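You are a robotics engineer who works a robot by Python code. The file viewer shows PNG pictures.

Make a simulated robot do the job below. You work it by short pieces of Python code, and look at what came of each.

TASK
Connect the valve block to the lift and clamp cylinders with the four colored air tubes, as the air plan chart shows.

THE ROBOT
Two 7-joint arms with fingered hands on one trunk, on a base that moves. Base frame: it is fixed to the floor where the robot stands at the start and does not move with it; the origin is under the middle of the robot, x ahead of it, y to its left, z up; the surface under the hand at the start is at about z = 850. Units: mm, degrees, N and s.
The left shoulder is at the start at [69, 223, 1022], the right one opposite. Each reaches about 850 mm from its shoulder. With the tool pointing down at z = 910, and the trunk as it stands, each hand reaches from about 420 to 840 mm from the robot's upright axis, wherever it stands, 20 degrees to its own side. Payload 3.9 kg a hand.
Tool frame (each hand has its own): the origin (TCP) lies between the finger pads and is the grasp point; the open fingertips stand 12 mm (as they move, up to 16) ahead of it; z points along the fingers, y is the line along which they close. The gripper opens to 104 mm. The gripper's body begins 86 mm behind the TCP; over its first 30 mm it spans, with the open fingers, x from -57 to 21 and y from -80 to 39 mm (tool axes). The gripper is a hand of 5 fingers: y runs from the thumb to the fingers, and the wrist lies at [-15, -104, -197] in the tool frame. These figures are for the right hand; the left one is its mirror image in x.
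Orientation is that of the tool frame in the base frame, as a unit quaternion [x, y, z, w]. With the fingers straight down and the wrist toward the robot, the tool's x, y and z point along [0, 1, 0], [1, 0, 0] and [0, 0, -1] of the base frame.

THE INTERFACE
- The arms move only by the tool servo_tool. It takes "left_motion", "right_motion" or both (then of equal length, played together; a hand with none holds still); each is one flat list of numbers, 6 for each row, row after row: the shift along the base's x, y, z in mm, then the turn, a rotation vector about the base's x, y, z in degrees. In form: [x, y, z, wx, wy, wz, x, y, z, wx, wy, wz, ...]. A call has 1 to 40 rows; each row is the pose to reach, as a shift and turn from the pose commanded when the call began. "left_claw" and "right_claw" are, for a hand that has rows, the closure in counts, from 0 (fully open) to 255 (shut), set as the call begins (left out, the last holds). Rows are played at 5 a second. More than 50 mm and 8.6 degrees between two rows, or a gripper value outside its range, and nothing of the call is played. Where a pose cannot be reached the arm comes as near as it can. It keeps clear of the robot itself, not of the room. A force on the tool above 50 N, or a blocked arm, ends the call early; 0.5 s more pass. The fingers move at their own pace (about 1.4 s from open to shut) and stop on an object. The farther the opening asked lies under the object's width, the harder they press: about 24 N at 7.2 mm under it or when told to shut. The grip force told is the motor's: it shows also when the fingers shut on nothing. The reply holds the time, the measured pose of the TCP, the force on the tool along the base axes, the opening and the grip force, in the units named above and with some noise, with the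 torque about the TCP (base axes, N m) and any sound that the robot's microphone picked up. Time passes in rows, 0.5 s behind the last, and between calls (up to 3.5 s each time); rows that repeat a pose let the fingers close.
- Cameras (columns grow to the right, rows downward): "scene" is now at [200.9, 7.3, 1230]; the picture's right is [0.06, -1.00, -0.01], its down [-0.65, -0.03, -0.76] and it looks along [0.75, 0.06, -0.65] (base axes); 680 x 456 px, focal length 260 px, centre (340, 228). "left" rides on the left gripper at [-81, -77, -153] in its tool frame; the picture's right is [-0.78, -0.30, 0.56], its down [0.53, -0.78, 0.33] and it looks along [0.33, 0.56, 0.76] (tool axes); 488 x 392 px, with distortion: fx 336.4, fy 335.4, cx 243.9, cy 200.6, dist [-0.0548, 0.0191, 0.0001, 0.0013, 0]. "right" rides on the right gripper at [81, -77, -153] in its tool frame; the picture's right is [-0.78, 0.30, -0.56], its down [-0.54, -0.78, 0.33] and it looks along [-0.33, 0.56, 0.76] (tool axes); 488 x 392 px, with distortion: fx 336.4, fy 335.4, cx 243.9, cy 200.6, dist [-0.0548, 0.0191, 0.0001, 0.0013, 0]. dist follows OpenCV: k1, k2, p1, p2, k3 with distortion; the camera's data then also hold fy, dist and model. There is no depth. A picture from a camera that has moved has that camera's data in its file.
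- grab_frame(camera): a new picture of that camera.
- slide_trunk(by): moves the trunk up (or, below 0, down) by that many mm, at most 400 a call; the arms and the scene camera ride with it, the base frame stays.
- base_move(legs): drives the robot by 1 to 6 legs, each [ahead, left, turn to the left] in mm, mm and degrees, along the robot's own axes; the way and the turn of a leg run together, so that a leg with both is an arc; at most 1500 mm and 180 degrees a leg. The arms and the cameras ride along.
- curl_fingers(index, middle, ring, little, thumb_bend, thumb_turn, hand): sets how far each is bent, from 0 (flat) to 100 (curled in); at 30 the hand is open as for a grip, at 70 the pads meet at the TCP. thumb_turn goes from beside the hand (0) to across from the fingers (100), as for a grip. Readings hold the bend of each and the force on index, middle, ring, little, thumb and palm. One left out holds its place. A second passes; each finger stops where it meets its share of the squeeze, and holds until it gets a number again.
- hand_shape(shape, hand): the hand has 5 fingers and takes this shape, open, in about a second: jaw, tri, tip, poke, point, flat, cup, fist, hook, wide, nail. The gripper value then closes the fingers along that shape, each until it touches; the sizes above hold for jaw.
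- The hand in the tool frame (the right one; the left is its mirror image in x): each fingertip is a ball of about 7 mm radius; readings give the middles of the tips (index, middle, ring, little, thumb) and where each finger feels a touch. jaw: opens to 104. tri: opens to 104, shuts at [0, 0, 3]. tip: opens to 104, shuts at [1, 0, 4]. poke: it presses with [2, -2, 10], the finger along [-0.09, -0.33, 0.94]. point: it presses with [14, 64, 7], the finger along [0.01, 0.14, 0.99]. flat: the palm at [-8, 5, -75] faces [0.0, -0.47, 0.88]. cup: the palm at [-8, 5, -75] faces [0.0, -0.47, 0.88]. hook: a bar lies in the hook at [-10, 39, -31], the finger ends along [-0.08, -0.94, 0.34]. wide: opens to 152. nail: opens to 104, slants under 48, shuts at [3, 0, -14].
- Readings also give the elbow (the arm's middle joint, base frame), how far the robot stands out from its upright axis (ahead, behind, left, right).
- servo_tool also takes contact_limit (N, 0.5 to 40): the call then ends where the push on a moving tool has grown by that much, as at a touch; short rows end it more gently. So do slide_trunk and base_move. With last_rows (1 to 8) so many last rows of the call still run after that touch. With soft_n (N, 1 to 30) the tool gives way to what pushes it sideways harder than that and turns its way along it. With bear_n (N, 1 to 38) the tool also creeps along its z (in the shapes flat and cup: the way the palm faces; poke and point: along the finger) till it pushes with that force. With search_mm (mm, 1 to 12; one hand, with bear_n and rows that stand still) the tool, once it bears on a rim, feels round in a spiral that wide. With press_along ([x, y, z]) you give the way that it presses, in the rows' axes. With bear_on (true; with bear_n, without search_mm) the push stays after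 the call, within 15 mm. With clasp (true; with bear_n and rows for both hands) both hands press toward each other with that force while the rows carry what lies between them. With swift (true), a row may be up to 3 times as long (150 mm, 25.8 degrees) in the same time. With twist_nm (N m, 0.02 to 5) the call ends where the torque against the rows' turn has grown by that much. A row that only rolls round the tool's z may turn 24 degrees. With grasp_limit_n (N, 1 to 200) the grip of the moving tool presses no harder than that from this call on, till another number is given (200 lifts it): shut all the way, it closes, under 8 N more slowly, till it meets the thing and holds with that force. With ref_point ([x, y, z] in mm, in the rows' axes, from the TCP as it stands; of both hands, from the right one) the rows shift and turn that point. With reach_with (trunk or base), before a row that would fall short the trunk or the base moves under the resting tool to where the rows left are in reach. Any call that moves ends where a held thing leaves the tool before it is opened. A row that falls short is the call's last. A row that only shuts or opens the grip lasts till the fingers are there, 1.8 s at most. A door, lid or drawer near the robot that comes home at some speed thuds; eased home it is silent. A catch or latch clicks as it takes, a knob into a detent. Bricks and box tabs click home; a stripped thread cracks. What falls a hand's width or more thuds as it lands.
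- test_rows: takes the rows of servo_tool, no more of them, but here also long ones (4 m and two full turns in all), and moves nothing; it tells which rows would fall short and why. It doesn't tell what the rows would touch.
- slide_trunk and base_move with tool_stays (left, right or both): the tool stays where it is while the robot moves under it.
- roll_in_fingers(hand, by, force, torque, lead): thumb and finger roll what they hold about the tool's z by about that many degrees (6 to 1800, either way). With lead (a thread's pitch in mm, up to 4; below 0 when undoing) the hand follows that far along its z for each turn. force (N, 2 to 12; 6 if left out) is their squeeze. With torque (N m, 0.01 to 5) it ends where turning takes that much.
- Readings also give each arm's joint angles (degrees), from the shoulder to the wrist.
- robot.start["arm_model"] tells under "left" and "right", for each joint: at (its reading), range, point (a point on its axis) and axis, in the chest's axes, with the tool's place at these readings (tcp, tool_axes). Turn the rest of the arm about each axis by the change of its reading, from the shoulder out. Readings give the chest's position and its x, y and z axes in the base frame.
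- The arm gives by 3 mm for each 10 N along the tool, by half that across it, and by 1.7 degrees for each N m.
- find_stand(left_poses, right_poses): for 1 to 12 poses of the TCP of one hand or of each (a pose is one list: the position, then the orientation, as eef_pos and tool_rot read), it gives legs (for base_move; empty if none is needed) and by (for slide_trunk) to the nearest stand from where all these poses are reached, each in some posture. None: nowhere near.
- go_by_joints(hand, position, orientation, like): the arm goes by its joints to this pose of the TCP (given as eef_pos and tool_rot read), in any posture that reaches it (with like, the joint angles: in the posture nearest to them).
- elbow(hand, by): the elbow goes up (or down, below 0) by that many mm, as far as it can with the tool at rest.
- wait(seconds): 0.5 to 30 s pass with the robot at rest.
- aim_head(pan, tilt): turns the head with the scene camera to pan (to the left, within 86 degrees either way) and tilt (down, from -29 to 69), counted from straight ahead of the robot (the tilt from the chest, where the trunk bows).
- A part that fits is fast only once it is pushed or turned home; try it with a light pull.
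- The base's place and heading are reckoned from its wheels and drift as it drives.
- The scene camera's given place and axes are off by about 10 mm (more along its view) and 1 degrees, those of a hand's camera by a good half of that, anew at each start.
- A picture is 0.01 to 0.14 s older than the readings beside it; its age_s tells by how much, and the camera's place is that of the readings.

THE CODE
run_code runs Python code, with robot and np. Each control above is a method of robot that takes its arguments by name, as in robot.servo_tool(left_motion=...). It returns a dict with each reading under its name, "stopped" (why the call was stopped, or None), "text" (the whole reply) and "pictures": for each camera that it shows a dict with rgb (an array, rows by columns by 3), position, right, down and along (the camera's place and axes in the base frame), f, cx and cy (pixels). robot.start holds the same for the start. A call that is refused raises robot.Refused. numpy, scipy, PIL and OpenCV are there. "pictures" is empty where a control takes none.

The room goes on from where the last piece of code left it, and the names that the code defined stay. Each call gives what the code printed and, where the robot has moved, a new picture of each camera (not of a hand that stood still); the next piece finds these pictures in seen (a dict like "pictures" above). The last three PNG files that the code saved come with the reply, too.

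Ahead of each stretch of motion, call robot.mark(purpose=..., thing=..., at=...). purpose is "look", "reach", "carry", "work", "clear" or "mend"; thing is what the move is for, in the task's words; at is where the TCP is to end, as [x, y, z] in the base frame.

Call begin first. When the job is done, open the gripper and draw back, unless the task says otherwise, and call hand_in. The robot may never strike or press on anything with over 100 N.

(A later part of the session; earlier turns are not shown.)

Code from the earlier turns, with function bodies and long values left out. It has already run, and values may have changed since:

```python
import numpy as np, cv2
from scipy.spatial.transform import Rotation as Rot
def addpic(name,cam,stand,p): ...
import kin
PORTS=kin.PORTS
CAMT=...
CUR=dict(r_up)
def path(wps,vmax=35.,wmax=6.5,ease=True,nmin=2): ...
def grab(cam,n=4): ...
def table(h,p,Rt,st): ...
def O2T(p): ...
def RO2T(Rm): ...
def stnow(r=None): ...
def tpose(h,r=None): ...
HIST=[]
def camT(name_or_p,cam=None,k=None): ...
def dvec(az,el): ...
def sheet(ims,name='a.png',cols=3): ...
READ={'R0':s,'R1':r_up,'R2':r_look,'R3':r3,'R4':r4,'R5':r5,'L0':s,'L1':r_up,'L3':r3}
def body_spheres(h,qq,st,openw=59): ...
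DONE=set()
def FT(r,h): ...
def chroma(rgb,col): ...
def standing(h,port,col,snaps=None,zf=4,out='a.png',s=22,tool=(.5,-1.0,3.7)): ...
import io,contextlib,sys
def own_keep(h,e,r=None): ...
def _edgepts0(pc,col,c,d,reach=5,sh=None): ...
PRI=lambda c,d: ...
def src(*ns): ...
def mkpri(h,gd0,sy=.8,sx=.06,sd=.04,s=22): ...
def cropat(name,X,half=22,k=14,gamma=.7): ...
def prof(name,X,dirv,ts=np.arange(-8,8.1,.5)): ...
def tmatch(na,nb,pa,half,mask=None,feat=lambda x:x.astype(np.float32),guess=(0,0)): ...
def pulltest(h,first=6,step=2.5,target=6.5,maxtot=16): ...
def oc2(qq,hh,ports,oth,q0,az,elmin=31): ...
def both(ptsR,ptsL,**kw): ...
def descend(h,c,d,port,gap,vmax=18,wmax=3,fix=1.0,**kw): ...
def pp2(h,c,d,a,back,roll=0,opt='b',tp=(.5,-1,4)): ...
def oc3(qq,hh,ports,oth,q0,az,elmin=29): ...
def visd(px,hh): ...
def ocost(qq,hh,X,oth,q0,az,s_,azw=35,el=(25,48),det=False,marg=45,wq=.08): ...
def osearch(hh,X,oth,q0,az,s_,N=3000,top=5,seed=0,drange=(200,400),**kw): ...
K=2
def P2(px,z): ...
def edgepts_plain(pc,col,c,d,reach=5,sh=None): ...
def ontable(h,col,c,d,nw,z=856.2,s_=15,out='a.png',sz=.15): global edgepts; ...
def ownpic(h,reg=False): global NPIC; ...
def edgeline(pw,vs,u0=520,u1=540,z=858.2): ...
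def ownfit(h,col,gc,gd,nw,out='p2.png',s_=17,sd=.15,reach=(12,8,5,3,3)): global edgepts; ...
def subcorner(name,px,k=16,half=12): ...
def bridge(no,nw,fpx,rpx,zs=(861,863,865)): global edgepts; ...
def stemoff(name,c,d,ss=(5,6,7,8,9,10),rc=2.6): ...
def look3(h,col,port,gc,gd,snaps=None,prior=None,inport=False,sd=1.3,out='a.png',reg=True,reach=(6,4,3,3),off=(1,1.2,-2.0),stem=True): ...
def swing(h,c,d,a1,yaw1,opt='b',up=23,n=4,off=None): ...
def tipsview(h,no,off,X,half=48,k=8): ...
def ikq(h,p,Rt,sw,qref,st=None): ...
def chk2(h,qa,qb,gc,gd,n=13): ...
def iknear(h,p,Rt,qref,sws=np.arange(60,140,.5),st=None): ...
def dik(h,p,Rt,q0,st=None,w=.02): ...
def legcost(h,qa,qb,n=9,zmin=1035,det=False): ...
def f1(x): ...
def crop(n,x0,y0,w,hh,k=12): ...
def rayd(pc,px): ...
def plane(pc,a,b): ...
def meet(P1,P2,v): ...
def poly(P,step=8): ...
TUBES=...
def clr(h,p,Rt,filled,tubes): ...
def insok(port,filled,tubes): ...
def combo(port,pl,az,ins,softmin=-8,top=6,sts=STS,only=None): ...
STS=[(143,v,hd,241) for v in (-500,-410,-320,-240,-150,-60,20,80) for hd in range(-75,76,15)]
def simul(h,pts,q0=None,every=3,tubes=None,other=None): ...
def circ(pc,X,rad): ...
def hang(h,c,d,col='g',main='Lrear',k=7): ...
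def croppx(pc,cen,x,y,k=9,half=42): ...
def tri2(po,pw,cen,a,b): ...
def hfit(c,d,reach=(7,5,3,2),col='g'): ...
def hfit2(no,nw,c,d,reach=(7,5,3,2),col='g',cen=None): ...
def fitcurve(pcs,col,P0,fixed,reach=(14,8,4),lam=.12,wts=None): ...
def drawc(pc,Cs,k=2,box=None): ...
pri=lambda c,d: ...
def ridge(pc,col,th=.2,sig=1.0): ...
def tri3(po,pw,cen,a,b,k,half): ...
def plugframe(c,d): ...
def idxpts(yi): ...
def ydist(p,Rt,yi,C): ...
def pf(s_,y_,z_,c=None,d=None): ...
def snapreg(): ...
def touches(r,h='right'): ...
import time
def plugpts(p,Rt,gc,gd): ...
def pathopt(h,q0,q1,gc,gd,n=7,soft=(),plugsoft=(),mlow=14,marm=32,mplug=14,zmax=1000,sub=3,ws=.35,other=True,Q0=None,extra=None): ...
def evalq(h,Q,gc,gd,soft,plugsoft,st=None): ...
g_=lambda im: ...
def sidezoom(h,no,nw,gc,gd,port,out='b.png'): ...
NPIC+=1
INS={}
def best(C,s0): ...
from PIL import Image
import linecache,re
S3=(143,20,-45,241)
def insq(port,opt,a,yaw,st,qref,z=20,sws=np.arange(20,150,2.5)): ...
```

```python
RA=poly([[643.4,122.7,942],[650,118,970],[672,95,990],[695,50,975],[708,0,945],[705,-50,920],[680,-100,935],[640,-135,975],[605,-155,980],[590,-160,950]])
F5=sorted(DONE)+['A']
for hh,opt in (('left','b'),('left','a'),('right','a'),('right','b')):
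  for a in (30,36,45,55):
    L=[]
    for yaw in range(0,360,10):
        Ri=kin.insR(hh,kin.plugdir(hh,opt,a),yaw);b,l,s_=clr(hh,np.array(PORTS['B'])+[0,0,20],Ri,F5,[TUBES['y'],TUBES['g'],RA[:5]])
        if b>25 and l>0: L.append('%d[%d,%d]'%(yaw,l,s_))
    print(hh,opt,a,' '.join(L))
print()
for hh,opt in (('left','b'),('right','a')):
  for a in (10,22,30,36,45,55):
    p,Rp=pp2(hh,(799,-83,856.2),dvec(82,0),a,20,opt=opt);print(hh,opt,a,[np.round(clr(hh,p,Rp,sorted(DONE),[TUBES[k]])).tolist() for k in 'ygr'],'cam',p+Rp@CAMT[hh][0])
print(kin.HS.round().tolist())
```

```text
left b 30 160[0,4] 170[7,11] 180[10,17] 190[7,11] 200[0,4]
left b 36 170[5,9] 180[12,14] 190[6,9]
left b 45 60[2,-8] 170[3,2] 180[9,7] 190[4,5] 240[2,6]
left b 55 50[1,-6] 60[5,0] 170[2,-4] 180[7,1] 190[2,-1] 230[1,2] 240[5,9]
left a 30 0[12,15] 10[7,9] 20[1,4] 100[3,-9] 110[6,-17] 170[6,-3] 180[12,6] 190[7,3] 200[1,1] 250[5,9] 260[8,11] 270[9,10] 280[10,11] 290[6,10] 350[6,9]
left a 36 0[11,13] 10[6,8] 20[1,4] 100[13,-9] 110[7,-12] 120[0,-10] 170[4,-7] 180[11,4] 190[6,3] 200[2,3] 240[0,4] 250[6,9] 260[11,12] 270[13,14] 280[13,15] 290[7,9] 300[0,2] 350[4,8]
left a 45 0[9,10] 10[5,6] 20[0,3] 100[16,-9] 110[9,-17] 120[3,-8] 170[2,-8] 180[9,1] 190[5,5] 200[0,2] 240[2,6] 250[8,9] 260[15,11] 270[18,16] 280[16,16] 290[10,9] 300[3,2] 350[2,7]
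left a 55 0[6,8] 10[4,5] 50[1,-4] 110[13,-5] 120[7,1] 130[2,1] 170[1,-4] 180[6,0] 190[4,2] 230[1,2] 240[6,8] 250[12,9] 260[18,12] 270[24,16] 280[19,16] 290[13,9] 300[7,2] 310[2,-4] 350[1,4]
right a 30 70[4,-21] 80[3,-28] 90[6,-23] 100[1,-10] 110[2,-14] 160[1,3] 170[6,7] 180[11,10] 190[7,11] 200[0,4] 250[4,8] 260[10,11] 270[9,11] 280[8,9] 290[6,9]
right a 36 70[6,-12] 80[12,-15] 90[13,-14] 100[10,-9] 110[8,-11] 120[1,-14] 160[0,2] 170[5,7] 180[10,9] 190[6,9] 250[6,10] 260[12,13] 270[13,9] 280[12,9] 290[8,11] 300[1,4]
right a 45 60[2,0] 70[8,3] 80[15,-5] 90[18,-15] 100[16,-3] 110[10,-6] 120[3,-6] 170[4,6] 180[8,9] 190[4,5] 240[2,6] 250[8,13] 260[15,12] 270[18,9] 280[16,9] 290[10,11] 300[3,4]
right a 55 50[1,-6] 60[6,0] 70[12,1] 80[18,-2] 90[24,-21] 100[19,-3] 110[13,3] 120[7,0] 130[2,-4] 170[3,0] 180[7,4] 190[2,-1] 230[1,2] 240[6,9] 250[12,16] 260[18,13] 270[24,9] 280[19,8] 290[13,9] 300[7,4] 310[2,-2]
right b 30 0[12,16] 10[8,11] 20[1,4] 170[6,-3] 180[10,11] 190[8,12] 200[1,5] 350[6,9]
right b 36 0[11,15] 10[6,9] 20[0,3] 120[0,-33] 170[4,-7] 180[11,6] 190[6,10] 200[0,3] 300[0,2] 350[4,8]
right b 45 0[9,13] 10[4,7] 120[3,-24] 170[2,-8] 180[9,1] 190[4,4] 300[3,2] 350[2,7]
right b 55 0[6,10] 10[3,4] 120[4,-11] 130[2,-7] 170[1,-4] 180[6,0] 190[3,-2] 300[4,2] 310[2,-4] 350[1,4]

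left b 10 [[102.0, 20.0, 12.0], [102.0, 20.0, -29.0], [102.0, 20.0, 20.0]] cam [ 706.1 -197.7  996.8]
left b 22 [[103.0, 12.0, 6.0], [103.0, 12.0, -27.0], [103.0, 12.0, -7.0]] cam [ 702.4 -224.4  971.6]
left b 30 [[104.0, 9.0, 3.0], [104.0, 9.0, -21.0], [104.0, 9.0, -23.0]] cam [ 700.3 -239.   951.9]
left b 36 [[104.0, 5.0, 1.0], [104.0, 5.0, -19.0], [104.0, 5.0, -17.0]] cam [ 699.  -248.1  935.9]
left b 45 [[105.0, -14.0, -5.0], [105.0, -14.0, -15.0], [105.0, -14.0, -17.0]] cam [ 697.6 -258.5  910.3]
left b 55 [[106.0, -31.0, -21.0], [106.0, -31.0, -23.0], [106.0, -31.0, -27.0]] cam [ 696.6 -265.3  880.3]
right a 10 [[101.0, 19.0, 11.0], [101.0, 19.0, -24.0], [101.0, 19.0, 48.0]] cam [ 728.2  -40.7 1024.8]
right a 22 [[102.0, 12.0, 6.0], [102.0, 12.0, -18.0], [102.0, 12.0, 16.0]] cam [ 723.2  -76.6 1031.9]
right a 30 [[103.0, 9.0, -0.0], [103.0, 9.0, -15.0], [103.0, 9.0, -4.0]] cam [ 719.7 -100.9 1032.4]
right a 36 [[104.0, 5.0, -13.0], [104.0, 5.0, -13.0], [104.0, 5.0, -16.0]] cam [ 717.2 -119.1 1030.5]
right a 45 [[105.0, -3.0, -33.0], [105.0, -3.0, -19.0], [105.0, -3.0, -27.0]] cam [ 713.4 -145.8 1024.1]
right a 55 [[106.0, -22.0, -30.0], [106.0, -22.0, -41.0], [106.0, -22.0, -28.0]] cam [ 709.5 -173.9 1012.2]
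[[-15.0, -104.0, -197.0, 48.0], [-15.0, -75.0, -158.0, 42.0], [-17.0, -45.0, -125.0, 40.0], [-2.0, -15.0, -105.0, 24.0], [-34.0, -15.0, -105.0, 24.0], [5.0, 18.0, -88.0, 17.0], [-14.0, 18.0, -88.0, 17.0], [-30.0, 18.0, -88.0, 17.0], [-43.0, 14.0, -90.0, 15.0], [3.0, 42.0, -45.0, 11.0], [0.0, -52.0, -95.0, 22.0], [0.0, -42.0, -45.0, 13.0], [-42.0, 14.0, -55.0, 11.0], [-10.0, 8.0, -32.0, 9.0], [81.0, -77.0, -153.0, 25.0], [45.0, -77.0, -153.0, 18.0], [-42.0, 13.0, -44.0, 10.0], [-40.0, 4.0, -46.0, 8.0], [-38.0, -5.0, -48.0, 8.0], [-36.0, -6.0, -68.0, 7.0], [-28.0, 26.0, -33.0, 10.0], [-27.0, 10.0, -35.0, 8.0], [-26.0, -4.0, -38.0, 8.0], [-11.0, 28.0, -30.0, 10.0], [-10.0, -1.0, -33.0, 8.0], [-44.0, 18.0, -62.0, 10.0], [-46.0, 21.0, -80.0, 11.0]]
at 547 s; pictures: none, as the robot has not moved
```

```python
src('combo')
with contextlib.redirect_stdout(io.StringIO()):
    INS['B2']=insok('B',F5,[TUBES['y'],TUBES['g'],RA[:5]])
    INS['L2']=insok('Lrear',F5,[TUBES['y'],TUBES['g']])
for k in ('B2','L2'):
    for kk,L in INS[k].items(): print(k,kk,' '.join('%d%s'%(y,'' if s_>0 else '(%d)'%s_) for y,s_ in L))
print(len(STS),sorted({s_[1] for s_ in STS}),sorted({s_[2] for s_ in STS}))
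```

```text
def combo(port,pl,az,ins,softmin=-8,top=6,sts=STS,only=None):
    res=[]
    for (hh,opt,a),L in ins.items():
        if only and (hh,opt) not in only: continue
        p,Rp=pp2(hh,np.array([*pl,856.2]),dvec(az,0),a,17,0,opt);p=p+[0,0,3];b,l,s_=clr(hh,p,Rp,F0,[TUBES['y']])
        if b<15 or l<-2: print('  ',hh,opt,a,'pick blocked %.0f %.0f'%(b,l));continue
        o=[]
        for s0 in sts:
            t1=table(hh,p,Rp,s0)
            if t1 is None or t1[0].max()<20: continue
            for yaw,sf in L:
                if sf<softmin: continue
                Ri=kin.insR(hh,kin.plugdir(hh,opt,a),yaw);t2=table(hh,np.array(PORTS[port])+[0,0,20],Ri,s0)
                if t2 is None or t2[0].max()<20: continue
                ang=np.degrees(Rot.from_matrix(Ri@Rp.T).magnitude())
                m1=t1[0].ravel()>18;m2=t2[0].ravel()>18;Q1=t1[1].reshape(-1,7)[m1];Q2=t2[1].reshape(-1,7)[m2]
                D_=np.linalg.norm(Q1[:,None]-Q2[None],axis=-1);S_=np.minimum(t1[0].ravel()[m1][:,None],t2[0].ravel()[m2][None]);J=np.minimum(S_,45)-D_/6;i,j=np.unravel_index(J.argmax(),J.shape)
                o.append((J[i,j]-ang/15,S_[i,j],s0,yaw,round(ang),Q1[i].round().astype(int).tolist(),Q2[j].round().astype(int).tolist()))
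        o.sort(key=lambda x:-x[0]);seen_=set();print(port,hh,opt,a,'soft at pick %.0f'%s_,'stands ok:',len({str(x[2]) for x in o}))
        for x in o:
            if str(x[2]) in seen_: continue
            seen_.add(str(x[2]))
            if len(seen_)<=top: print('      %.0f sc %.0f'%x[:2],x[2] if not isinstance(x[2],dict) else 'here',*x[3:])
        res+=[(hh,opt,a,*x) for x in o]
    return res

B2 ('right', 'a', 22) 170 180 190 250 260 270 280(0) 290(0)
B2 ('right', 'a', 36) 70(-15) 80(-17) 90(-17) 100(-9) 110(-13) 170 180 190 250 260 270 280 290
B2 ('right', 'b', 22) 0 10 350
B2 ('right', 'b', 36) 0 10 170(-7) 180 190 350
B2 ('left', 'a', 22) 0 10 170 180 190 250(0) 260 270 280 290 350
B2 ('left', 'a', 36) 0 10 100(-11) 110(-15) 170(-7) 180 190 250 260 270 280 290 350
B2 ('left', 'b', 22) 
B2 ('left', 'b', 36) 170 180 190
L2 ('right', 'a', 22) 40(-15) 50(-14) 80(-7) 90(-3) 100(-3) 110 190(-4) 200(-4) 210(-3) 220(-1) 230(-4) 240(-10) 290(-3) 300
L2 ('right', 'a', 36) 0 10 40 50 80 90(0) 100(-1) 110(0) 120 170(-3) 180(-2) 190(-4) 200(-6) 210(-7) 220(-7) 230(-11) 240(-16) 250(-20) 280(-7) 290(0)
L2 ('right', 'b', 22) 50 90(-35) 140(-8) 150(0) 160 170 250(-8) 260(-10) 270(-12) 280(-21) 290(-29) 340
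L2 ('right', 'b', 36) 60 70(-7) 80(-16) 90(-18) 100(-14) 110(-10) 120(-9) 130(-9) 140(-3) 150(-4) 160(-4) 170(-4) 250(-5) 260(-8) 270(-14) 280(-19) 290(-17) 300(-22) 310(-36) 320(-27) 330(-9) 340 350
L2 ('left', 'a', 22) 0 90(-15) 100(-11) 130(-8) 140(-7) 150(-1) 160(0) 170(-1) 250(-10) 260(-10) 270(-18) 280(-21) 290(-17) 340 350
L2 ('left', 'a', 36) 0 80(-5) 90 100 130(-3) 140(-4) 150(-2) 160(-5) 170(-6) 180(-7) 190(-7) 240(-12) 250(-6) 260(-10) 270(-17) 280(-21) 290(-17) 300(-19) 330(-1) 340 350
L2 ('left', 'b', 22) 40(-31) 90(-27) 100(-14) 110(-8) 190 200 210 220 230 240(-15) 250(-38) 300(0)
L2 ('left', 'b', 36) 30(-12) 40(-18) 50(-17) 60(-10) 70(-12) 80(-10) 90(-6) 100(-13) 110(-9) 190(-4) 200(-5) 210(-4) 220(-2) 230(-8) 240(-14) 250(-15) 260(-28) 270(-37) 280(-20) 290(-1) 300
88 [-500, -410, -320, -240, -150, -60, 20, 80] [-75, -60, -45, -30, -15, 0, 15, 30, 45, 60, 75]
at 547 s; pictures: none, as the robot has not moved
```

```python
sts=[stnow()]+STS;t0=time.time()
CR=combo('A',(799,-83),82,INS['A'],softmin=-18,top=3,sts=sts,only=[('right','a'),('left','b')])
CBL=combo('B',(812,243),95,INS['B2'],softmin=-18,top=4,sts=sts,only=[('right','a'),('left','b')])
CBL2=combo('B',(796,-299),-95,INS['B2'],softmin=-18,top=4,sts=sts,only=[('left','a'),('right','b')])
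CBR=combo('Lrear',(796,-299),-95,INS['L2'],softmin=-14,top=3,sts=sts,only=[('left','a'),('right','b')])
CBR2=combo('Lrear',(812,243),95,INS['L2'],softmin=-14,top=3,sts=sts,only=[('right','a'),('left','b')])
print(time.time()-t0)
```

```text
A right a 22 soft at pick 7 stands ok: 25
      18 sc 49 (143, -240, 45, 241) 40 151 [69, 53, -103, 85, 27, -51, 127] [82, 29, -128, 85, -45, -34, 67]
      17 sc 52 (143, -150, 45, 241) 40 151 [70, 66, -109, 94, 22, -45, 131] [81, 44, -130, 100, -53, -37, 65]
      17 sc 54 (143, -320, 60, 241) 40 151 [73, 61, -110, 88, 29, -53, 139] [81, 37, -126, 84, -38, -37, 63]
A right a 36 soft at pick -9 stands ok: 24
      17 sc 49 (143, -150, 45, 241) 40 151 [56, 70, -97, 94, 2, -35, 151] [88, 44, -130, 100, -38, -22, 64]
      16 sc 49 (143, -320, 60, 241) 40 151 [50, 66, -86, 90, 9, -47, 150] [86, 38, -126, 83, -22, -22, 60]
      13 sc 45 (143, -240, 60, 241) 40 151 [36, 77, -77, 98, 2, -43, 156] [88, 50, -129, 98, -28, -27, 59]
A left b 22 soft at pick 8 stands ok: 34
      17 sc 45 (143, -150, -15, 241) 260 90 [85, 14, -132, 60, 56, -53, 76] [67, 74, -121, 72, 34, 53, 113]
      15 sc 48 (143, 20, -30, 241) 240 92 [82, 8, -131, 47, -114, 60, -103] [72, 75, -127, 83, -146, -49, -73]
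      15 sc 45 (143, -60, -30, 241) 310 100 [43, 20, -43, 66, -1, -81, 44] [-31, 1, 31, 121, 32, -22, 59]
A left b 36 soft at pick 2 stands ok: 29
      13 sc 45 (143, 80, -75, 241) 250 91 [15, 29, 6, 79, -24, -98, 36] [-11, -5, 103, 110, 76, -100, -8]
      13 sc 45 (143, 20, -45, 241) 290 93 [44, 20, -41, 57, -10, -92, 45] [-35, -1, 42, 128, 43, -40, 43]
      13 sc 45 (143, 20, -60, 241) 250 91 [24, 29, -15, 76, -17, -97, 40] [-12, 2, 88, 107, 76, -99, -8]
B right a 22 soft at pick 76 stands ok: 4
      4 sc 25 (143, -240, 75, 241) 290 91 [74, 44, -115, 46, 56, -35, 115] [83, 18, -139, 58, 74, -106, 74]
      3 sc 24 (143, 20, 30, 241) 290 91 [76, 18, -115, 48, 56, -28, 97] [85, 0, -137, 81, 55, -107, 77]
      -2 sc 20 (143, -150, 60, 241) 280 90 [78, 36, -119, 52, -128, 34, -63] [83, 8, -140, 56, -102, 108, -105]
      -3 sc 21 (143, 80, 15, 241) 270 90 [79, -1, -138, 32, 104, -16, 65] [81, -12, -136, 59, 62, -107, 69]
B right a 36 soft at pick 32 stands ok: 14
      15 sc 40 (143, -240, 75, 241) 290 91 [66, 51, -102, 53, -150, 28, -42] [88, 27, -133, 72, -110, 102, -95]
      14 sc 38 (143, -60, 45, 241) 280 90 [72, 34, -112, 57, 28, -22, 134] [90, 10, -134, 78, 70, -102, 89]
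      14 sc 38 (143, -150, 60, 241) 290 91 [65, 43, -98, 57, 27, -28, 131] [90, 19, -134, 80, 68, -101, 88]
      7 sc 32 (143, 20, 45, 241) 270 90 [65, 49, -99, 71, 20, -24, 129] [91, 20, -136, 89, 74, -104, 98]
B left b 22 soft at pick 66 stands ok: 0
B left b 36 soft at pick 59 stands ok: 15
      16 sc 49 (143, 80, -45, 241) 190 117 [14, 47, -18, 85, -1, -93, 46] [13, 42, 5, 69, 101, -99, -28]
      15 sc 51 (143, 80, -30, 241) 190 117 [40, 36, -46, 70, 1, -88, 46] [39, 33, -23, 51, 101, -98, -34]
      15 sc 52 (143, 80, -60, 241) 190 117 [-19, 50, 13, 95, 2, -93, 50] [-16, 43, 33, 79, 106, -98, -28]
      14 sc 50 (143, 80, -75, 241) 190 117 [-41, 36, 41, 100, 0, -89, 46] [-38, 34, 56, 82, 110, -98, -32]
B right b 22 soft at pick -16 stands ok: 2
      -18 sc 24 (143, 80, 15, 241) 350 123 [81, 52, -120, 69, 43, -45, 66] [16, -12, -36, 76, -73, -103, 164]
      -20 sc 20 (143, 80, 0, 241) 10 112 [84, 23, -136, 47, 66, -34, 57] [11, -11, -44, 83, 110, 78, -26]
B right b 36 soft at pick -14 stands ok: 18
      12 sc 52 (143, 80, 30, 241) 170 117 [83, 67, -129, 81, 34, -59, 76] [78, 44, -125, 52, -2, 76, 120]
      12 sc 51 (143, -60, 45, 241) 170 117 [71, 75, -114, 92, 34, -76, 83] [80, 50, -126, 61, 5, 62, 122]
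      11 sc 46 (143, 20, 30, 241) 170 117 [85, 60, -132, 82, 37, -64, 79] [78, 36, -126, 48, 1, 74, 122]
      11 sc 60 (143, -240, 60, 241) 170 117 [75, 70, -118, 91, 45, -85, 93] [77, 46, -124, 51, 12, 57, 127]
B left a 22 soft at pick -16 stands ok: 26
      12 sc 44 (143, -60, -30, 241) 10 112 [70, 19, -100, 50, 46, -35, 93] [59, 77, -122, 126, -50, -65, 51]
      11 sc 44 (143, 20, -45, 241) 0 117 [46, 20, -40, 54, 15, -51, 73] [-37, 76, -25, 129, -57, -58, 43]
      7 sc 48 (143, -150, -30, 241) 280 169 [73, 34, -107, 68, -140, 33, -78] [51, 76, -96, 58, -10, 95, -33]
      7 sc 45 (143, 20, -60, 241) 350 123 [26, 31, -13, 74, 9, -60, 71] [-49, -6, 44, 128, -92, 29, 39]
B left a 36 soft at pick -13 stands ok: 25
      13 sc 44 (143, -60, -30, 241) 10 112 [47, 19, -51, 53, 31, -33, 70] [-24, 77, -22, 129, -28, -41, 31]
      9 sc 42 (143, 80, -45, 241) 350 123 [46, 9, -20, 40, 9, -35, 65] [-31, 76, -16, 130, -29, -36, 28]
      7 sc 46 (143, -150, -30, 241) 270 176 [63, 39, -95, 68, -149, 21, -72] [49, 75, -81, 60, -33, 98, -18]
      7 sc 42 (143, 20, -45, 241) 350 123 [35, 14, -14, 58, 12, -41, 60] [-52, 45, 20, 130, 22, -19, -42]
Lrear right b 22 soft at pick -16 stands ok: 23
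      18 sc 46 (143, -500, 75, 241) 140 102 [87, 58, -132, 74, 65, -75, 104] [70, 71, -124, 68, 53, 44, 110]
      17 sc 50 (143, -500, 60, 241) 140 102 [83, 34, -129, 56, 70, -73, 95] [76, 47, -130, 52, 51, 46, 119]
      17 sc 56 (143, -410, 60, 241) 140 102 [83, 51, -123, 77, 57, -77, 100] [69, 63, -118, 66, 38, 44, 117]
Lrear right b 36 soft at pick -14 stands ok: 32
      19 sc 59 (143, -150, 30, 241) 120 95 [81, 38, -123, 73, 47, -77, 81] [79, 64, -120, 83, 20, 25, 120]
      19 sc 46 here 130 98 [84, 32, -131, 66, 63, -80, 88] [81, 62, -122, 83, 30, 20, 116]
      19 sc 49 (143, -320, 45, 241) 130 98 [83, 32, -131, 64, 63, -80, 87] [80, 61, -121, 81, 29, 21, 116]
Lrear left a 22 soft at pick -16 stands ok: 24
      21 sc 47 (143, 80, -75, 241) 350 123 [16, 35, 2, 77, 8, -62, 73] [-19, 75, -27, 121, -35, -63, 37]
      21 sc 47 (143, 20, -60, 241) 350 123 [27, 35, -20, 74, 13, -59, 76] [8, 71, -51, 119, -35, -55, 31]
      21 sc 47 (143, 80, -60, 241) 350 123 [36, 23, -15, 60, 4, -57, 69] [16, 61, -50, 113, -28, -53, 19]
Lrear left a 36 soft at pick -13 stands ok: 25
      22 sc 46 (143, 20, -60, 241) 350 123 [18, 27, -1, 76, 13, -47, 67] [-5, 70, -27, 121, -10, -45, 17]
      22 sc 46 (143, 80, -75, 241) 350 123 [10, 25, 19, 79, 9, -49, 63] [-36, 66, 4, 123, -12, -49, 20]
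      21 sc 46 (143, -60, -45, 241) 350 123 [27, 31, -25, 73, 23, -41, 71] [17, 70, -49, 118, -6, -35, 11]
Lrear right a 22 soft at pick 76 stands ok: 13
      8 sc 50 (143, -60, 45, 241) 90 176 [82, 26, -130, 53, -126, 28, -63] [66, 75, -117, 56, 0, 94, -35]
      6 sc 45 (143, 20, 30, 241) 80 169 [81, 15, -130, 48, -118, 22, -76] [74, 60, -132, 43, 10, 99, -35]
      2 sc 46 (143, -150, 60, 241) 100 176 [74, 37, -110, 52, -132, 36, -67] [-15, 77, -16, 61, -21, 95, -25]
Lrear right a 36 soft at pick 32 stands ok: 13
      9 sc 34 (143, 20, 45, 241) 280 90 [65, 49, -99, 71, 20, -24, 129] [90, 68, -136, 117, 30, -103, 83]
      7 sc 33 (143, 80, 45, 241) 280 90 [59, 58, -94, 78, 17, -22, 128] [90, 81, -136, 120, 20, -100, 78]
      5 sc 30 (143, -60, 45, 241) 280 90 [68, 35, -103, 57, 29, -23, 125] [90, 53, -133, 110, 41, -105, 87]
Lrear left b 22 soft at pick 66 stands ok: 28
      23 sc 46 (143, -150, -30, 241) 230 98 [6, 47, 7, 77, 12, -64, 21] [22, 26, 11, 62, 92, -83, -11]
      23 sc 46 (143, -60, -30, 241) 230 98 [13, 40, -1, 81, 4, -73, 26] [28, 19, 7, 60, 85, -77, -8]
      23 sc 49 (143, 20, -30, 241) 230 98 [20, 28, -1, 80, -8, -78, 24] [34, 8, 11, 54, 72, -75, -10]
Lrear left b 36 soft at pick 59 stands ok: 30
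      25 sc 54 (143, 80, -60, 241) 240 95 [-9, 30, 28, 95, -18, -90, 27] [10, 8, 39, 96, 51, -72, 10]
      25 sc 50 (143, 20, -60, 241) 240 95 [-15, 28, 38, 96, -16, -83, 21] [7, 8, 48, 100, 55, -79, 6]
      25 sc 60 (143, 20, -45, 241) 240 95 [4, 33, 11, 88, -16, -85, 25] [16, 8, 27, 90, 53, -74, 7]
13.343209505081177
at 547 s; pictures: none, as the robot has not moved
```

```python
def insp(port,opt,a,yaw,z=20,hh='left'): return np.array(PORTS[port])+[0,0,z],kin.insR(hh,kin.plugdir(hh,opt,a),yaw)
TASKS={'rL':[pp2('left',(799,-83,858),dvec(82,0),26,20,opt='b')],
'A':[insp('A','b',22,y) for y in (260,275,290)],
'bR':[pp2('left',(796,-299,858),dvec(-95,0),30,20,opt='a')],
'Ba':[insp('B','a',28,y) for y in (355,0,5)],
'Bb':[insp('B','b',34,y) for y in (180,188)],
'bL':[pp2('left',(812,243,858),dvec(95,0),34,20,opt='b')],
'Lb':[insp('Lrear','b',28,y) for y in (200,215,228)],
'La':[insp('Lrear','a',28,y) for y in (345,355)]}
rows_=[]
for v_ in (-150,-110,-70,-30,10,50,80):
    for hd in (-65,-55,-45,-35,-25,-15):
        s0=(143,v_,hd,241);o=[]
        for k,L in TASKS.items():
            b=-99
            for p,Rm in L:
                t=table('left',p,Rm,s0)
                if t is not None: b=max(b,t[0][:,0].max())
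            o.append(round(b))
        rows_.append((min(o[:4]+o[5:7]),s0,o))
print(list(TASKS))
for x in sorted(rows_,key=lambda x:-x[0])[:16]: print(x)
```

```text
['rL', 'A', 'bR', 'Ba', 'Bb', 'bL', 'Lb', 'La']
(57, (143, -150, -45, 241), [60, 60, 57, 60, 44, 60, 60, 49])
(57, (143, -150, -35, 241), [60, 60, 57, 60, 38, 60, 60, 48])
(57, (143, -110, -45, 241), [60, 60, 57, 60, 56, 60, 60, 53])
(57, (143, -110, -35, 241), [60, 60, 57, 60, 51, 60, 60, 52])
(57, (143, -70, -35, 241), [60, 60, 57, 60, 60, 60, 60, 55])
(54, (143, -70, -55, 241), [60, 60, 57, 54, 60, 60, 60, 56])
(54, (143, -70, -45, 241), [60, 60, 57, 54, 60, 60, 60, 56])
(54, (143, -30, -35, 241), [60, 60, 57, 54, 60, 60, 60, 58])
(52, (143, 10, -35, 241), [60, 60, 54, 52, 60, 60, 60, 58])
(51, (143, -150, -55, 241), [57, 60, 57, 51, 42, 60, 60, 38])
(50, (143, -110, -55, 241), [60, 60, 57, 50, 53, 60, 60, 46])
(48, (143, -110, -25, 241), [60, 60, 48, 60, 18, 60, 60, 51])
(47, (143, -150, -25, 241), [60, 60, 47, 60, -11, 60, 60, 47])
(47, (143, -30, -45, 241), [60, 60, 57, 47, 60, 60, 60, 58])
(45, (143, -70, -25, 241), [60, 60, 45, 60, 33, 60, 60, 53])
(44, (143, -30, -55, 241), [60, 60, 57, 44, 60, 60, 60, 58])
at 547 s; pictures: none, as the robot has not moved
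```

```python
S3=(143,-90,-40,241)
for k,L in TASKS.items():
    for p,Rm in L:
        o=kin.ik('left',p,Rm,S3,[30,50,70,90,110])
        if o is None: print(k,'none');continue
        Q,S_,E_,W_=o;c_=kin.armclear(S_,E_,W_)
        print(k,'W',W_.round(),' | '.join('%d %s c%d'%(sw,Q[i,0].round().astype(int).tolist(),c_[i]) for i,sw in enumerate([30,50,70,90,110]) if c_[i]>10))
```

```text
rL W [ 683. -162. 1046.] 30 [26, 22, -16, 80, -15, -86, 32] c19 | 50 [32, 33, -35, 80, -1, -88, 45] c44 | 70 [43, 42, -57, 80, 14, -86, 58] c58 | 90 [59, 46, -84, 80, 27, -81, 71] c73 | 110 [76, 44, -112, 80, 40, -74, 82] c79
A W [573. 326. 987.] 30 [-19, 15, 64, 90, 95, -84, -6] c71 | 50 [-31, 22, 53, 90, 110, -69, -10] c87 | 70 [-42, 31, 44, 90, 127, -56, -17] c87 | 90 [-53, 42, 36, 90, 149, -47, -31] c87 | 110 [-64, 53, 29, 90, 178, -42, -51] c87
A W [523. 301. 987.] 30 [-21, 6, 66, 101, 91, -70, 0] c73 | 50 [-34, 13, 54, 101, 104, -55, -2] c87 | 70 [-46, 23, 45, 101, 122, -40, -11] c87 | 90 [-57, 34, 36, 101, 151, -29, -32] c87 | 110 [-68, 47, 30, 101, -166, -27, -66] c87
A W [481. 264. 987.] 30 [-24, -3, 64, 110, 84, -56, 7] c78 | 50 [-37, 5, 52, 110, 94, -39, 7] c87 | 70 [-49, 16, 42, 110, 111, -22, 0] c87 | 90 [-59, 28, 34, 110, 167, -10, -47] c87 | 110 [-69, 42, 27, 110, -119, -19, -112] c87
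bR W [ 705. -156. 1024.] 30 [28, 22, -16, 72, 18, -50, 55] c14 | 50 [33, 32, -35, 72, 24, -45, 71] c38 | 70 [43, 40, -57, 72, 27, -40, 87] c50 | 90 [57, 44, -83, 72, 29, -34, 105] c57 | 110 [73, 42, -110, 72, 27, -28, 125] c57
Ba W [ 487.  193. 1033.] 30 [-27, -2, 52, 124, 75, -60, -131] c96 | 50 [-40, 9, 42, 124, 80, -42, -125] c125 | 70 [-51, 23, 34, 124, 84, -24, -121] c128 | 90 [-61, 37, 29, 124, 88, -6, -116] c128 | 110 [-72, 52, 26, 124, -87, -12, 67] c128
Ba W [ 477.  179. 1033.] 30 [-29, -4, 49, 126, 70, -54, -126] c100 | 50 [-41, 8, 39, 126, 72, -37, -118] c127 | 70 [-51, 22, 32, 126, 68, -20, -104] c130 | 90 [-61, 37, 26, 126, 7, -6, -34] c130 | 110 [-71, 53, 23, 126, -67, -18, 48] c130
Ba W [ 469.  164. 1033.] 30 [-30, -5, 46, 128, 64, -48, -120] c105 | 50 [-42, 8, 36, 128, 61, -32, -107] c125 | 70 [-51, 23, 29, 128, 42, -17, -79] c125 | 90 [-60, 38, 23, 128, -24, -13, -3] c125 | 110 [-69, 54, 20, 128, -57, -26, 40] c125
Bb W [ 816.  179. 1025.] 30 [20, 41, 21, 50, 79, -129, -50] c83 | 50 [18, 49, 4, 50, 97, -120, -50] c83 | 70 [19, 57, -15, 50, 114, -112, -52] c83 | 90 [27, 64, -40, 50, 131, -105, -57] c83 | 110 [44, 68, -74, 50, 147, -99, -64] c83
Bb W [ 800.  202. 1025.] 30 [15, 41, 26, 54, 83, -125, -44] c93 | 50 [11, 49, 11, 54, 101, -116, -44] c100 | 70 [11, 58, -7, 54, 117, -107, -47] c100 | 90 [16, 66, -30, 54, 133, -99, -53] c100 | 110 [34, 72, -65, 54, 150, -93, -60] c100
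bL W [ 719.  115. 1033.] 30 [2, 30, 25, 85, -15, -73, 11] c66 | 50 [-3, 42, 13, 85, -4, -76, 25] c78 | 70 [-5, 55, 0, 85, 6, -75, 40] c88 | 90 [-1, 68, -20, 85, 17, -73, 54] c91 | 110 [29, 78, -64, 85, 26, -67, 68] c91
Lb W [ 844.   12. 1016.] 30 [40, 33, -3, 37, 93, -99, -31] c34 | 50 [42, 39, -24, 37, 112, -93, -32] c51 | 70 [46, 44, -46, 37, 131, -87, -36] c56 | 90 [54, 47, -70, 37, 150, -83, -41] c56 | 110 [62, 48, -95, 37, 170, -81, -47] c56
Lb W [ 798.   41. 1016.] 30 [24, 33, 7, 59, 94, -86, -16] c67 | 50 [24, 42, -11, 59, 112, -76, -18] c82 | 70 [29, 51, -32, 59, 131, -68, -24] c96 | 90 [41, 58, -59, 59, 152, -61, -33] c102 | 110 [59, 60, -92, 59, 175, -58, -44] c102
Lb W [ 753.   56. 1016.] 30 [13, 31, 14, 74, 91, -74, -6] c56 | 50 [11, 42, -2, 74, 108, -62, -8] c69 | 70 [14, 54, -21, 74, 127, -51, -15] c82 | 90 [27, 63, -48, 74, 152, -43, -28] c82 | 110 [53, 68, -88, 74, -179, -40, -46] c82
La W [ 575.   -4. 1043.] 30 [-10, 22, 8, 115, 43, -40, -92] c37 | 50 [-10, 38, -3, 115, 32, -30, -67] c48 | 70 [-6, 54, -18, 115, 9, -23, -30] c52 | 90 [12, 68, -46, 115, -21, -25, 13] c54 | 110 [60, 73, -103, 115, -38, -34, 44] c53
La W [ 552.  -30. 1043.] 30 [-9, 23, 1, 117, 18, -39, -66] c14 | 50 [-8, 39, -11, 117, 4, -35, -37] c25 | 70 [0, 54, -28, 117, -11, -36, -7] c29 | 90 [23, 66, -60, 117, -23, -42, 20] c31 | 110 [66, 68, -111, 117, -29, -50, 42] c31
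at 547 s; pictures: none, as the robot has not moved
```

```python
QL={'rL':[48,44,-66,80,18,-84,62],'A':[-34,13,54,101,104,-55,-2],'bR':[48,42,-66,72,28,-38,93],'Ba':[-41,8,39,126,72,-37,-118],'bL':[-3,42,13,85,-4,-76,25],'Lb':[24,42,-11,59,112,-76,-18]}
def uni(keys,st=S3):
    L=[body_spheres('left',QL[k],st,20) for k in keys];return np.concatenate([x[0] for x in L]),np.concatenate([x[1] for x in L])
XA=[PORTS['A'],np.array(PORTS['A'])+[0,0,60],PORTS['B'],np.array(PORTS['B'])+[0,0,60],PORTS['Lrear']]
q0R=np.array(CUR['right_joint angles']);t0=time.time()
print('all clear');OB1=osearch('right',XA,uni(QL),q0R,240,S3,N=2500,top=4,drange=(250,480),azw=30,el=(25,48),marg=35,wq=.03)
print('only insertions');OB2=osearch('right',XA[:4],uni(['A','Ba']),q0R,240,S3,N=2500,top=4,drange=(200,380),azw=25,el=(28,45),marg=45,wq=.03);print(time.time()-t0)
```

```text
all clear
 q [112.2, -15.1, -96.2, 98.3, 53.0, -51.5, 35.6] tcp [ 575.   -70.3 1169.2] cam [ 399.8  -41.1 1235.1] 
    px [[27, 65], [69, 53], [29, 110], [70, 100], [89, 306]] dist 440 el 48 az -146 clear 53 35 15 cost 151
 q [114.2, -15.4, -99.2, 89.6, 64.7, -39.9, 15.1] tcp [ 609.8  -80.  1175.1] cam [ 431.9  -73.2 1239.9] 
    px [[37, 39], [79, 30], [28, 81], [70, 75], [50, 299]] dist 440 el 49 az -137 clear 93 35 15 cost 151
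 q [96.2, -14.2, -84.1, 96.4, 52.8, -62.7, 17.7] tcp [ 574.   -72.1 1170. ] cam [ 402.5  -49.8 1247.4] 
    px [[49, 76], [87, 64], [49, 118], [87, 108], [104, 308]] dist 451 el 49 az -144 clear 55 34 17 cost 155
 q [93.3, -15.4, -86.1, 70.4, -70.2, 72.1, -2.0] tcp [ 582.9  -66.6 1130.7] cam [ 612.9 -214.9 1244.7] 
    px [[161, 234], [165, 267], [154, 208], [157, 242], [27, 27]] dist 478 el 45 az -95 clear 35 35 131 cost 164
 q [69.9, 32.4, -110.8, 77.9, 17.1, 69.4, 18.7] tcp [ 442.5 -319.9 1002.9] cam [ 303.  -440.6  959.5] 
    px [[92, 228], [122, 211], [98, 242], [130, 224], [167, 356]] dist 660 el 5 az -121 clear -9 219 -3 cost 2706
only insertions
 q [51.0, -5.3, -105.4, 119.5, 5.3, -46.5, -112.8] tcp [ 414.5   63.8 1053.5] cam [ 361.  -117.4 1067.1] 
    px [[79, 95], [61, 147], [43, 66], [19, 123]] dist 404 el 23 az -140 clear 52 47 5 cost 266
 q [56.1, -17.0, -103.9, 108.5, 17.7, -60.1, -96.4] tcp [ 466.9   66.1 1019. ] cam [ 375.4  -93.9 1063.1] 
    px [[122, 199], [118, 254], [81, 183], [74, 244]] dist 378 el 24 az -141 clear 33 40 0 cost 392
 q [7.2, -10.1, -93.9, 92.5, 132.7, 55.6, -3.1] tcp [470.1  71.1 956. ] cam [ 343.6  -15.4 1067.4] 
    px [[182, 218], [125, 219], [189, 175], [132, 172]] dist 367 el 26 az -155 clear 2 27 24 cost 1588
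 q [11.6, -11.4, -93.7, 92.0, 143.6, 37.6, 18.1] tcp [473.9 113.9 998.8] cam [ 372.4  -37.2 1051.6] 
    px [[221, 114], [168, 137], [213, 66], [153, 89]] dist 346 el 25 az -149 clear 28 4 1 cost 2029
 q [80.4, 37.7, -118.1, 93.6, 20.9, 19.9, -19.1] tcp [ 501.6 -405.   949.2] cam [ 325.1 -474.   950. ] 
    px [[287, 12], [321, 20], [282, 27], [317, 35]] dist 678 el 4 az -118 clear -15 330 2 cost 3208
19.389548301696777
at 547 s; pictures: none, as the robot has not moved
```

```python
def lq(st,key,i,sw):
    p,Rm=TASKS[key][i];return kin.ik('left',p,Rm,st,[sw])[0][0,0]
def uni2(qs,st):
    L=[body_spheres('left',q_,st,20) for q_ in qs];return np.concatenate([x[0] for x in L]),np.concatenate([x[1] for x in L])
OBS={}
for st in [(143,-90,-40,241),(143,-70,-32,241)]:
    for az in (270,):
        print(st,az);OBS[st,az]=osearch('right',XA[:4],uni2([lq(st,'A',1,50),lq(st,'Ba',1,50)],st),np.array([95,-10,-90,70,-60,60,0.]),az,st,N=6000,top=6,drange=(220,400),azw=35,el=(28,46),marg=40,wq=.02)
```

```text
(143, -90, -40, 241) 270
 q [80.8, -15.8, -94.4, 74.0, -43.8, 23.1, 20.4] tcp [ 625.9   21.5 1128.3] cam [ 549.2 -148.8 1096.3] 
    px [[72, 42], [121, 92], [28, 28], [85, 87]] dist 344 el 33 az -109 clear 35 74 60 cost 116
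 q [78.6, -15.8, -91.0, 71.0, -48.8, 25.1, 30.0] tcp [ 644.     5.9 1128.6] cam [ 550.7 -155.9 1096.7] 
    px [[72, 35], [126, 79], [29, 28], [92, 79]] dist 350 el 33 az -108 clear 35 87 61 cost 118
 q [83.1, -15.9, -96.9, 68.0, -104.8, 43.3, -151.9] tcp [ 628.3 -100.5 1009.9] cam [ 526.2  -80.9 1168.3] 
    px [[29, 91], [27, 34], [64, 131], [68, 81]] dist 351 el 48 az -120 clear 35 124 52 cost 122
 q [84.3, -15.7, -98.7, 68.0, -100.1, 43.2, -152.3] tcp [ 619.5 -101.7 1005.3] cam [ 525.5  -83.6 1168.8] 
    px [[43, 85], [39, 28], [78, 123], [80, 73]] dist 354 el 48 az -120 clear 35 120 51 cost 122
 q [86.0, -15.0, -101.0, 69.3, -98.4, 40.8, -149.8] tcp [ 617.3 -104.2 1005.3] cam [ 524.3  -87.3 1169.5] 
    px [[40, 88], [34, 31], [76, 125], [76, 75]] dist 357 el 47 az -120 clear 35 123 51 cost 123
 q [81.2, -15.7, -94.2, 65.6, -72.9, 18.3, 156.3] tcp [ 660.2  -38.4 1083.8] cam [ 506.4  -97.1 1177.7] 
    px [[28, 248], [51, 203], [43, 289], [69, 245]] dist 375 el 46 az -122 clear 35 119 39 cost 129
 q [73.9, -15.6, -83.7, 67.6, -95.0, 28.1, 164.1] tcp [ 657.1  -39.5 1085. ] cam [ 501.3  -92.9 1178.8] 
    px [[28, 232], [54, 189], [41, 274], [70, 232]] dist 375 el 46 az -123 clear 35 122 36 cost 129
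(143, -70, -32, 241) 270
 q [85.7, -15.5, -100.6, 73.4, -51.3, 17.4, 31.4] tcp [ 636.2   75.6 1103.3] cam [ 562.   -98.2 1090.7] 
    px [[83, 49], [132, 106], [28, 28], [85, 97]] dist 299 el 38 az -110 clear 35 45 74 cost 101
 q [85.6, -15.6, -100.5, 73.4, -59.4, 15.2, 43.6] tcp [ 645.2   70.6 1103.2] cam [ 556.8  -96.5 1089.6] 
    px [[84, 44], [137, 98], [28, 28], [90, 94]] dist 298 el 38 az -112 clear 35 51 69 cost 101
 q [82.6, -15.7, -97.2, 67.1, -41.7, 25.3, 20.9] tcp [ 648.3   67.6 1102.7] cam [ 579.  -108.  1086.8] 
    px [[80, 49], [134, 103], [27, 28], [92, 93]] dist 300 el 37 az -106 clear 35 51 91 cost 101
 q [84.7, -15.7, -100.8, 65.4, -78.3, 12.8, 96.0] tcp [ 699.7   12.2 1077.6] cam [ 545.6  -97.8 1082.8] 
    px [[74, 28], [149, 47], [28, 51], [113, 74]] dist 299 el 36 az -114 clear 35 87 62 cost 102
 q [78.9, -15.5, -91.4, 67.0, -52.4, 32.1, 22.6] tcp [ 638.4   72.  1105.6] cam [ 583.4 -108.9 1093.3] 
    px [[75, 56], [125, 111], [25, 30], [84, 97]] dist 303 el 38 az -105 clear 35 48 93 cost 103
 q [88.1, -15.8, -110.3, 55.6, -37.7, 65.7, -76.4] tcp [ 554.8  -10.7 1023.9] cam [ 674.3 -119.3 1123.1] 
    px [[67, 148], [35, 199], [95, 118], [64, 170]] dist 326 el 42 az -83 clear 35 54 177 cost 111
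 q [78.2, -15.5, -88.5, 55.2, -97.9, 38.2, 161.6] tcp [ 696.8  -60.5 1022.9] cam [ 550.2  -77.5 1141.7] 
    px [[31, 84], [62, 34], [38, 137], [72, 91]] dist 322 el 47 az -115 clear 35 119 62 cost 111
at 547 s; pictures: none, as the robot has not moved
```

```python
S3=(143,-70,-33,241)
qOb=min(osearch('right',XA[:4],uni2([lq(S3,'A',1,50),lq(S3,'Ba',1,50)],S3),np.array([85.7,-15.5,-100.6,73.4,-51.3,17.4,31.4]),255,S3,N=1,top=0,azw=20,el=(28,42),marg=45,wq=.1),key=lambda x:x[0])[1]
def raised(key,i,dz,sw,st=S3,du=0):
    p,Rm=TASKS[key][i];return kin.ik('left',p+[du,0,dz],Rm,st,[sw])[0][0,0]
pickq=[raised(k,0,dz,sw) for k in ('rL','bR') for dz in (0,100,200) for sw in (70,90)]
print(np.round(pickq))
qa,qb=raised('rL',0,120,75),lq(S3,'A',1,60)
mid=[qa*(1-t)+qb*t for t in (.25,.5)]
XP=[(790,-100,860),(795,-280,860),PORTS['Lrear'],PORTS['D']]
for az in (190,230):
    print(az);OB3=osearch('right',XP,uni2(pickq+mid,S3),qOb,az,S3,N=5000,top=5,drange=(350,600),azw=45,el=(25,55),marg=45,wq=.4)
```

```text
q [85.4, -15.6, -100.2, 73.5, -51.2, 17.4, 31.5] tcp [ 636.4   70.8 1105.7] cam [ 559.7 -101.8 1091.3] 
    px [[82, 48], [132, 104], [28, 28], [86, 95]] dist 302 el 38 az -110 clear 35 48 71 cost 101
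[[  53.   30.  -67.   68.   15.  -83.   57.]
 [  65.   32.  -90.   68.   30.  -79.   68.]
 [  60.   35.  -66.   80.   21.  -94.   53.]
 [  75.   37.  -90.   80.   36.  -88.   65.]
 [  70.   37.  -65.   85.   28. -103.   49.]
 [  86.   40.  -90.   85.   44.  -95.   60.]
 [  53.   28.  -67.   60.   31.  -37.   84.]
 [  63.   30.  -89.   60.   36.  -31.   99.]
 [  59.   34.  -65.   73.   37.  -50.   83.]
 [  73.   36.  -90.   73.   43.  -42.   96.]
 [  69.   36.  -65.   80.   44.  -60.   81.]
 [  84.   39.  -90.   80.   53.  -50.   92.]]
190
 q [89.4, 12.7, -107.1, 62.0, -61.6, 27.6, 34.6] tcp [ 727.8 -380.7 1047.4] cam [ 571.1 -476.8 1092.9] 
    px [[326, 102], [214, 114], [367, 80], [459, 28]] dist 494 el 28 az -120 clear 35 45 91 cost 181
 q [92.6, 13.9, -111.7, 67.5, -65.9, 24.0, 43.8] tcp [ 716.  -379.3 1049. ] cam [ 556.6 -469.8 1096.8] 
    px [[328, 105], [214, 120], [365, 85], [460, 30]] dist 497 el 28 az -122 clear 36 45 74 cost 182
 q [87.8, 17.2, -103.3, 64.8, -47.3, 40.2, 34.9] tcp [ 676.1 -359.  1032.3] cam [ 532.1 -470.3 1084.6] 
    px [[250, 149], [152, 200], [277, 127], [337, 58]] dist 504 el 26 az -125 clear 35 45 60 cost 185
 q [86.5, 21.1, -100.7, 67.7, -35.0, 41.5, 20.5] tcp [ 664.8 -345.3 1057.3] cam [ 529.1 -475.3 1081.1] 
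    px [[193, 146], [89, 195], [221, 126], [280, 63]] dist 508 el 26 az -125 clear 35 46 62 cost 189
 q [104.0, 12.7, -107.2, 83.6, -43.5, 47.9, 61.9] tcp [ 588.8 -222.9 1104.9] cam [ 479.8 -350.7 1192.7] 
    px [[154, 277], [27, 360], [148, 261], [212, 178]] dist 519 el 40 az -141 clear 35 45 28 cost 196
 q [-27027.7, 158.6, -11138.4, 2210.5, -8324.8, 1649.6, 533.4] tcp [ 193.4 -453.7 1720.3] cam [ 362.2 -492.2 1643.3] 
    px [[307, 818], [213, 655], [285, 900], [471, 1933]] dist 975 el 53 az -137 clear 397 330 70 cost 923239798
230
 q [90.7, 17.2, -108.1, 69.5, -54.2, 31.9, 36.3] tcp [ 683.8 -362.6 1035.7] cam [ 535.8 -468.5 1088.4] 
    px [[277, 141], [172, 174], [308, 122], [382, 62]] dist 503 el 27 az -125 clear 35 45 60 cost 183
 q [89.6, 22.6, -103.6, 73.1, -42.2, 33.9, 20.3] tcp [ 669.6 -354.7 1068.4] cam [ 531.  -480.9 1096.3] 
    px [[223, 131], [116, 157], [253, 114], [323, 63]] dist 518 el 27 az -124 clear 35 45 59 cost 191
 q [83.8, 14.6, -97.6, 54.2, -31.9, 73.2, 16.9] tcp [ 608.1 -308.7 1038. ] cam [ 534.7 -479.1 1076.6] 
    px [[143, 288], [27, 364], [171, 261], [219, 195]] dist 506 el 25 az -124 clear 35 45 70 cost 197
 q [98.4, 20.9, -102.9, 74.5, -32.4, 43.6, 52.7] tcp [ 642.3 -309.5 1137.5] cam [ 495.4 -421.5 1179.8] 
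    px [[124, 171], [30, 258], [123, 148], [165, 62]] dist 541 el 36 az -132 clear 35 45 32 cost 202
 q [97.5, 10.6, -114.3, 61.2, -50.8, 66.3, -61.8] tcp [ 609.6 -321.6 1038.3] cam [ 662.5 -437.2 1178.8] 
    px [[32, 273], [28, 135], [91, 291], [137, 360]] dist 481 el 41 az -111 clear 37 45 165 cost 205
 q [-15260.8, -916.1, -16103.2, 5719.8, -6738.8, -8192.7, -7909.2] tcp [ 183.5 -844.2 1031.9] cam [ 193.8 -709.8  898.8] 
    px [[463, 994], [891, 1597], [459, 1251], [278, 881]] dist 854 el 3 az -134 clear 38 330 6 cost 687673985
at 547 s; pictures: none, as the robot has not moved
```

```python
h='right';p0,R0=tpose(h);cam0=p0+R0@CAMT[h][0]
def yawcam(dp,ang,tilt=0):
    dR=Rot.from_euler('z',ang,degrees=True).as_matrix();return cam0+np.array(dp)+dR@(p0-cam0),dR@R0
bk=dvec(250,0)
w1=(p0+bk*14+[0,0,6],R0);w2=(p0+bk*27+[2,0,24],R0);w3=yawcam(bk*28+[10,0,70],8);w4=yawcam(bk*26+[16,0,130],14);w5=yawcam(bk*20+[16,-5,215],14)
wp=[w1,w2,w3,w4,w5];pts=path([(p0,R0)]+wp,22,4)
for k in 'grY':
    if k=='Y': o=simul(h,pts,every=1,tubes=[TUBES['y']])
    else: print(k,[round(clr(h,p,Rm,[],[TUBES[k]])[2]) for p,Rm in pts])
print([np.round(p+Rm@CAMT[h][0]).astype(int).tolist() for p,Rm in pts])
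```

```text
g [6, 14, 13, 9, 15, 27, 43, 62, 80, 99, 118, 132, 139]
r [-5, -9, -12, -11, -7, 9, 27, 46, 66, 85, 105, 120, 127]
   x y z | q1..q7 | sw arm big low soft other
[[ 642.1  -23.1  941.1   74.    47.5 -110.6   81.2   21.2   28.   -25.9  109.6   55.7   99.2    3.3   30.9   79.4]
 [ 639.3  -35.7  952.5   75.5   50.4 -111.2   85.2   20.7   26.9  -25.6  109.7   64.1   97.8   16.3   42.4   84.5]
 [ 635.4  -41.8  971.5   79.4   52.1 -113.7   87.9   19.    27.8  -22.9  110.6   74.8   97.4   30.2   55.    84.4]
 [ 626.9  -43.7  990.2   83.8   52.5 -116.7   89.4   16.5   30.2  -19.5  111.8   84.1   91.8   44.7   61.    76.4]
 [ 619.4  -45.  1009.3   88.    52.7 -119.2   90.4   14.3   32.9  -16.2  112.7   92.4   87.6   54.4   65.1   70.9]
 [ 613.7  -46.5 1029.1   91.9   53.2 -121.    91.9   12.6   34.4  -13.2  113.    99.3   77.8   64.7   73.8   64.9]
 [ 609.1  -47.7 1049.2   95.7   53.4 -122.6   93.    11.    36.2  -10.3  113.2  105.9   72.    78.5   84.5   62.9]
 [ 607.3  -48.2 1069.7   99.3   53.4 -124.    93.2    9.7   38.5   -7.3  113.3  112.    64.4   96.1   96.4   62.4]
 [ 607.3  -48.2 1090.3  102.7   53.9 -124.9   94.4    8.9   38.6   -4.4  113.   118.3   58.2  112.1  112.2   62.2]
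 [ 607.6  -48.1 1111.   106.1   54.2 -125.8   95.3    8.3   38.8   -1.5  112.7  124.3   57.8  129.3  128.8   65.2]
 [ 608.2  -47.9 1131.6  109.4   54.4 -126.6   95.9    7.7   39.3    1.4  112.4  130.    63.5  147.4  146.2   72.4]
 [ 608.9  -47.7 1146.   111.7   54.4 -127.1   96.     7.3   39.7    3.4  112.3  133.    70.6  160.5  158.6   79.4]
 [ 609.4  -47.6 1153.2  112.8   54.4 -127.3   96.     7.1   40.     4.4  112.2  134.4   74.9  167.1  164.9   83.5]
 [ 609.4  -47.6 1153.2  112.8   54.4 -127.3   96.     7.1   40.     4.4  112.2  134.4   74.9  167.1  164.9   83.5]]
rows 13 min [55.7 57.8  3.3 30.9 62.2] limit margin [ 57.2  70.5  19.7  48.  142.8  75.  146.1]
[[656, -211, 924], [653, -224, 935], [654, -230, 954], [657, -230, 973], [659, -229, 992], [660, -229, 1012], [662, -229, 1032], [666, -228, 1052], [666, -228, 1073], [666, -227, 1094], [667, -227, 1114], [668, -227, 1129], [668, -227, 1136]]
at 547 s; pictures: none, as the robot has not moved
```

```python
sc=grab('scene',12);NPIC+=1;ns=f's{NPIC}';addpic(ns,'scene',K,sc);READ[ns]=CUR;ps=camT(ns)
box=(230,170,370,250);k=11
im=Image.fromarray(g_(sc['rgb'])).crop(box).resize(((box[2]-box[0])*k,(box[3]-box[1])*k),Image.LANCZOS);im.save('s.png')
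br=np.array([p0+R0@[x,-77,-153] for x in np.linspace(20,81,6)])
sheet([drawc(ps,[(TUBES['r'],(0,255,255)),(br,(255,0,255)),(TUBES['g'],(255,255,255))],k,box)],'a.png',cols=1)
print(ps['position'],cam0,br)
```

```text
[ 233.3 -332.3 1454. ] [ 658.8 -203.1  921. ] [[ 666.8 -181.4  977.4]
 [ 665.2 -185.8  966.1]
 [ 663.6 -190.1  954.8]
 [ 662.  -194.4  943.5]
 [ 660.4 -198.8  932.2]
 [ 658.8 -203.1  921. ]]
at 547 s; pictures: s.png, a.png
```

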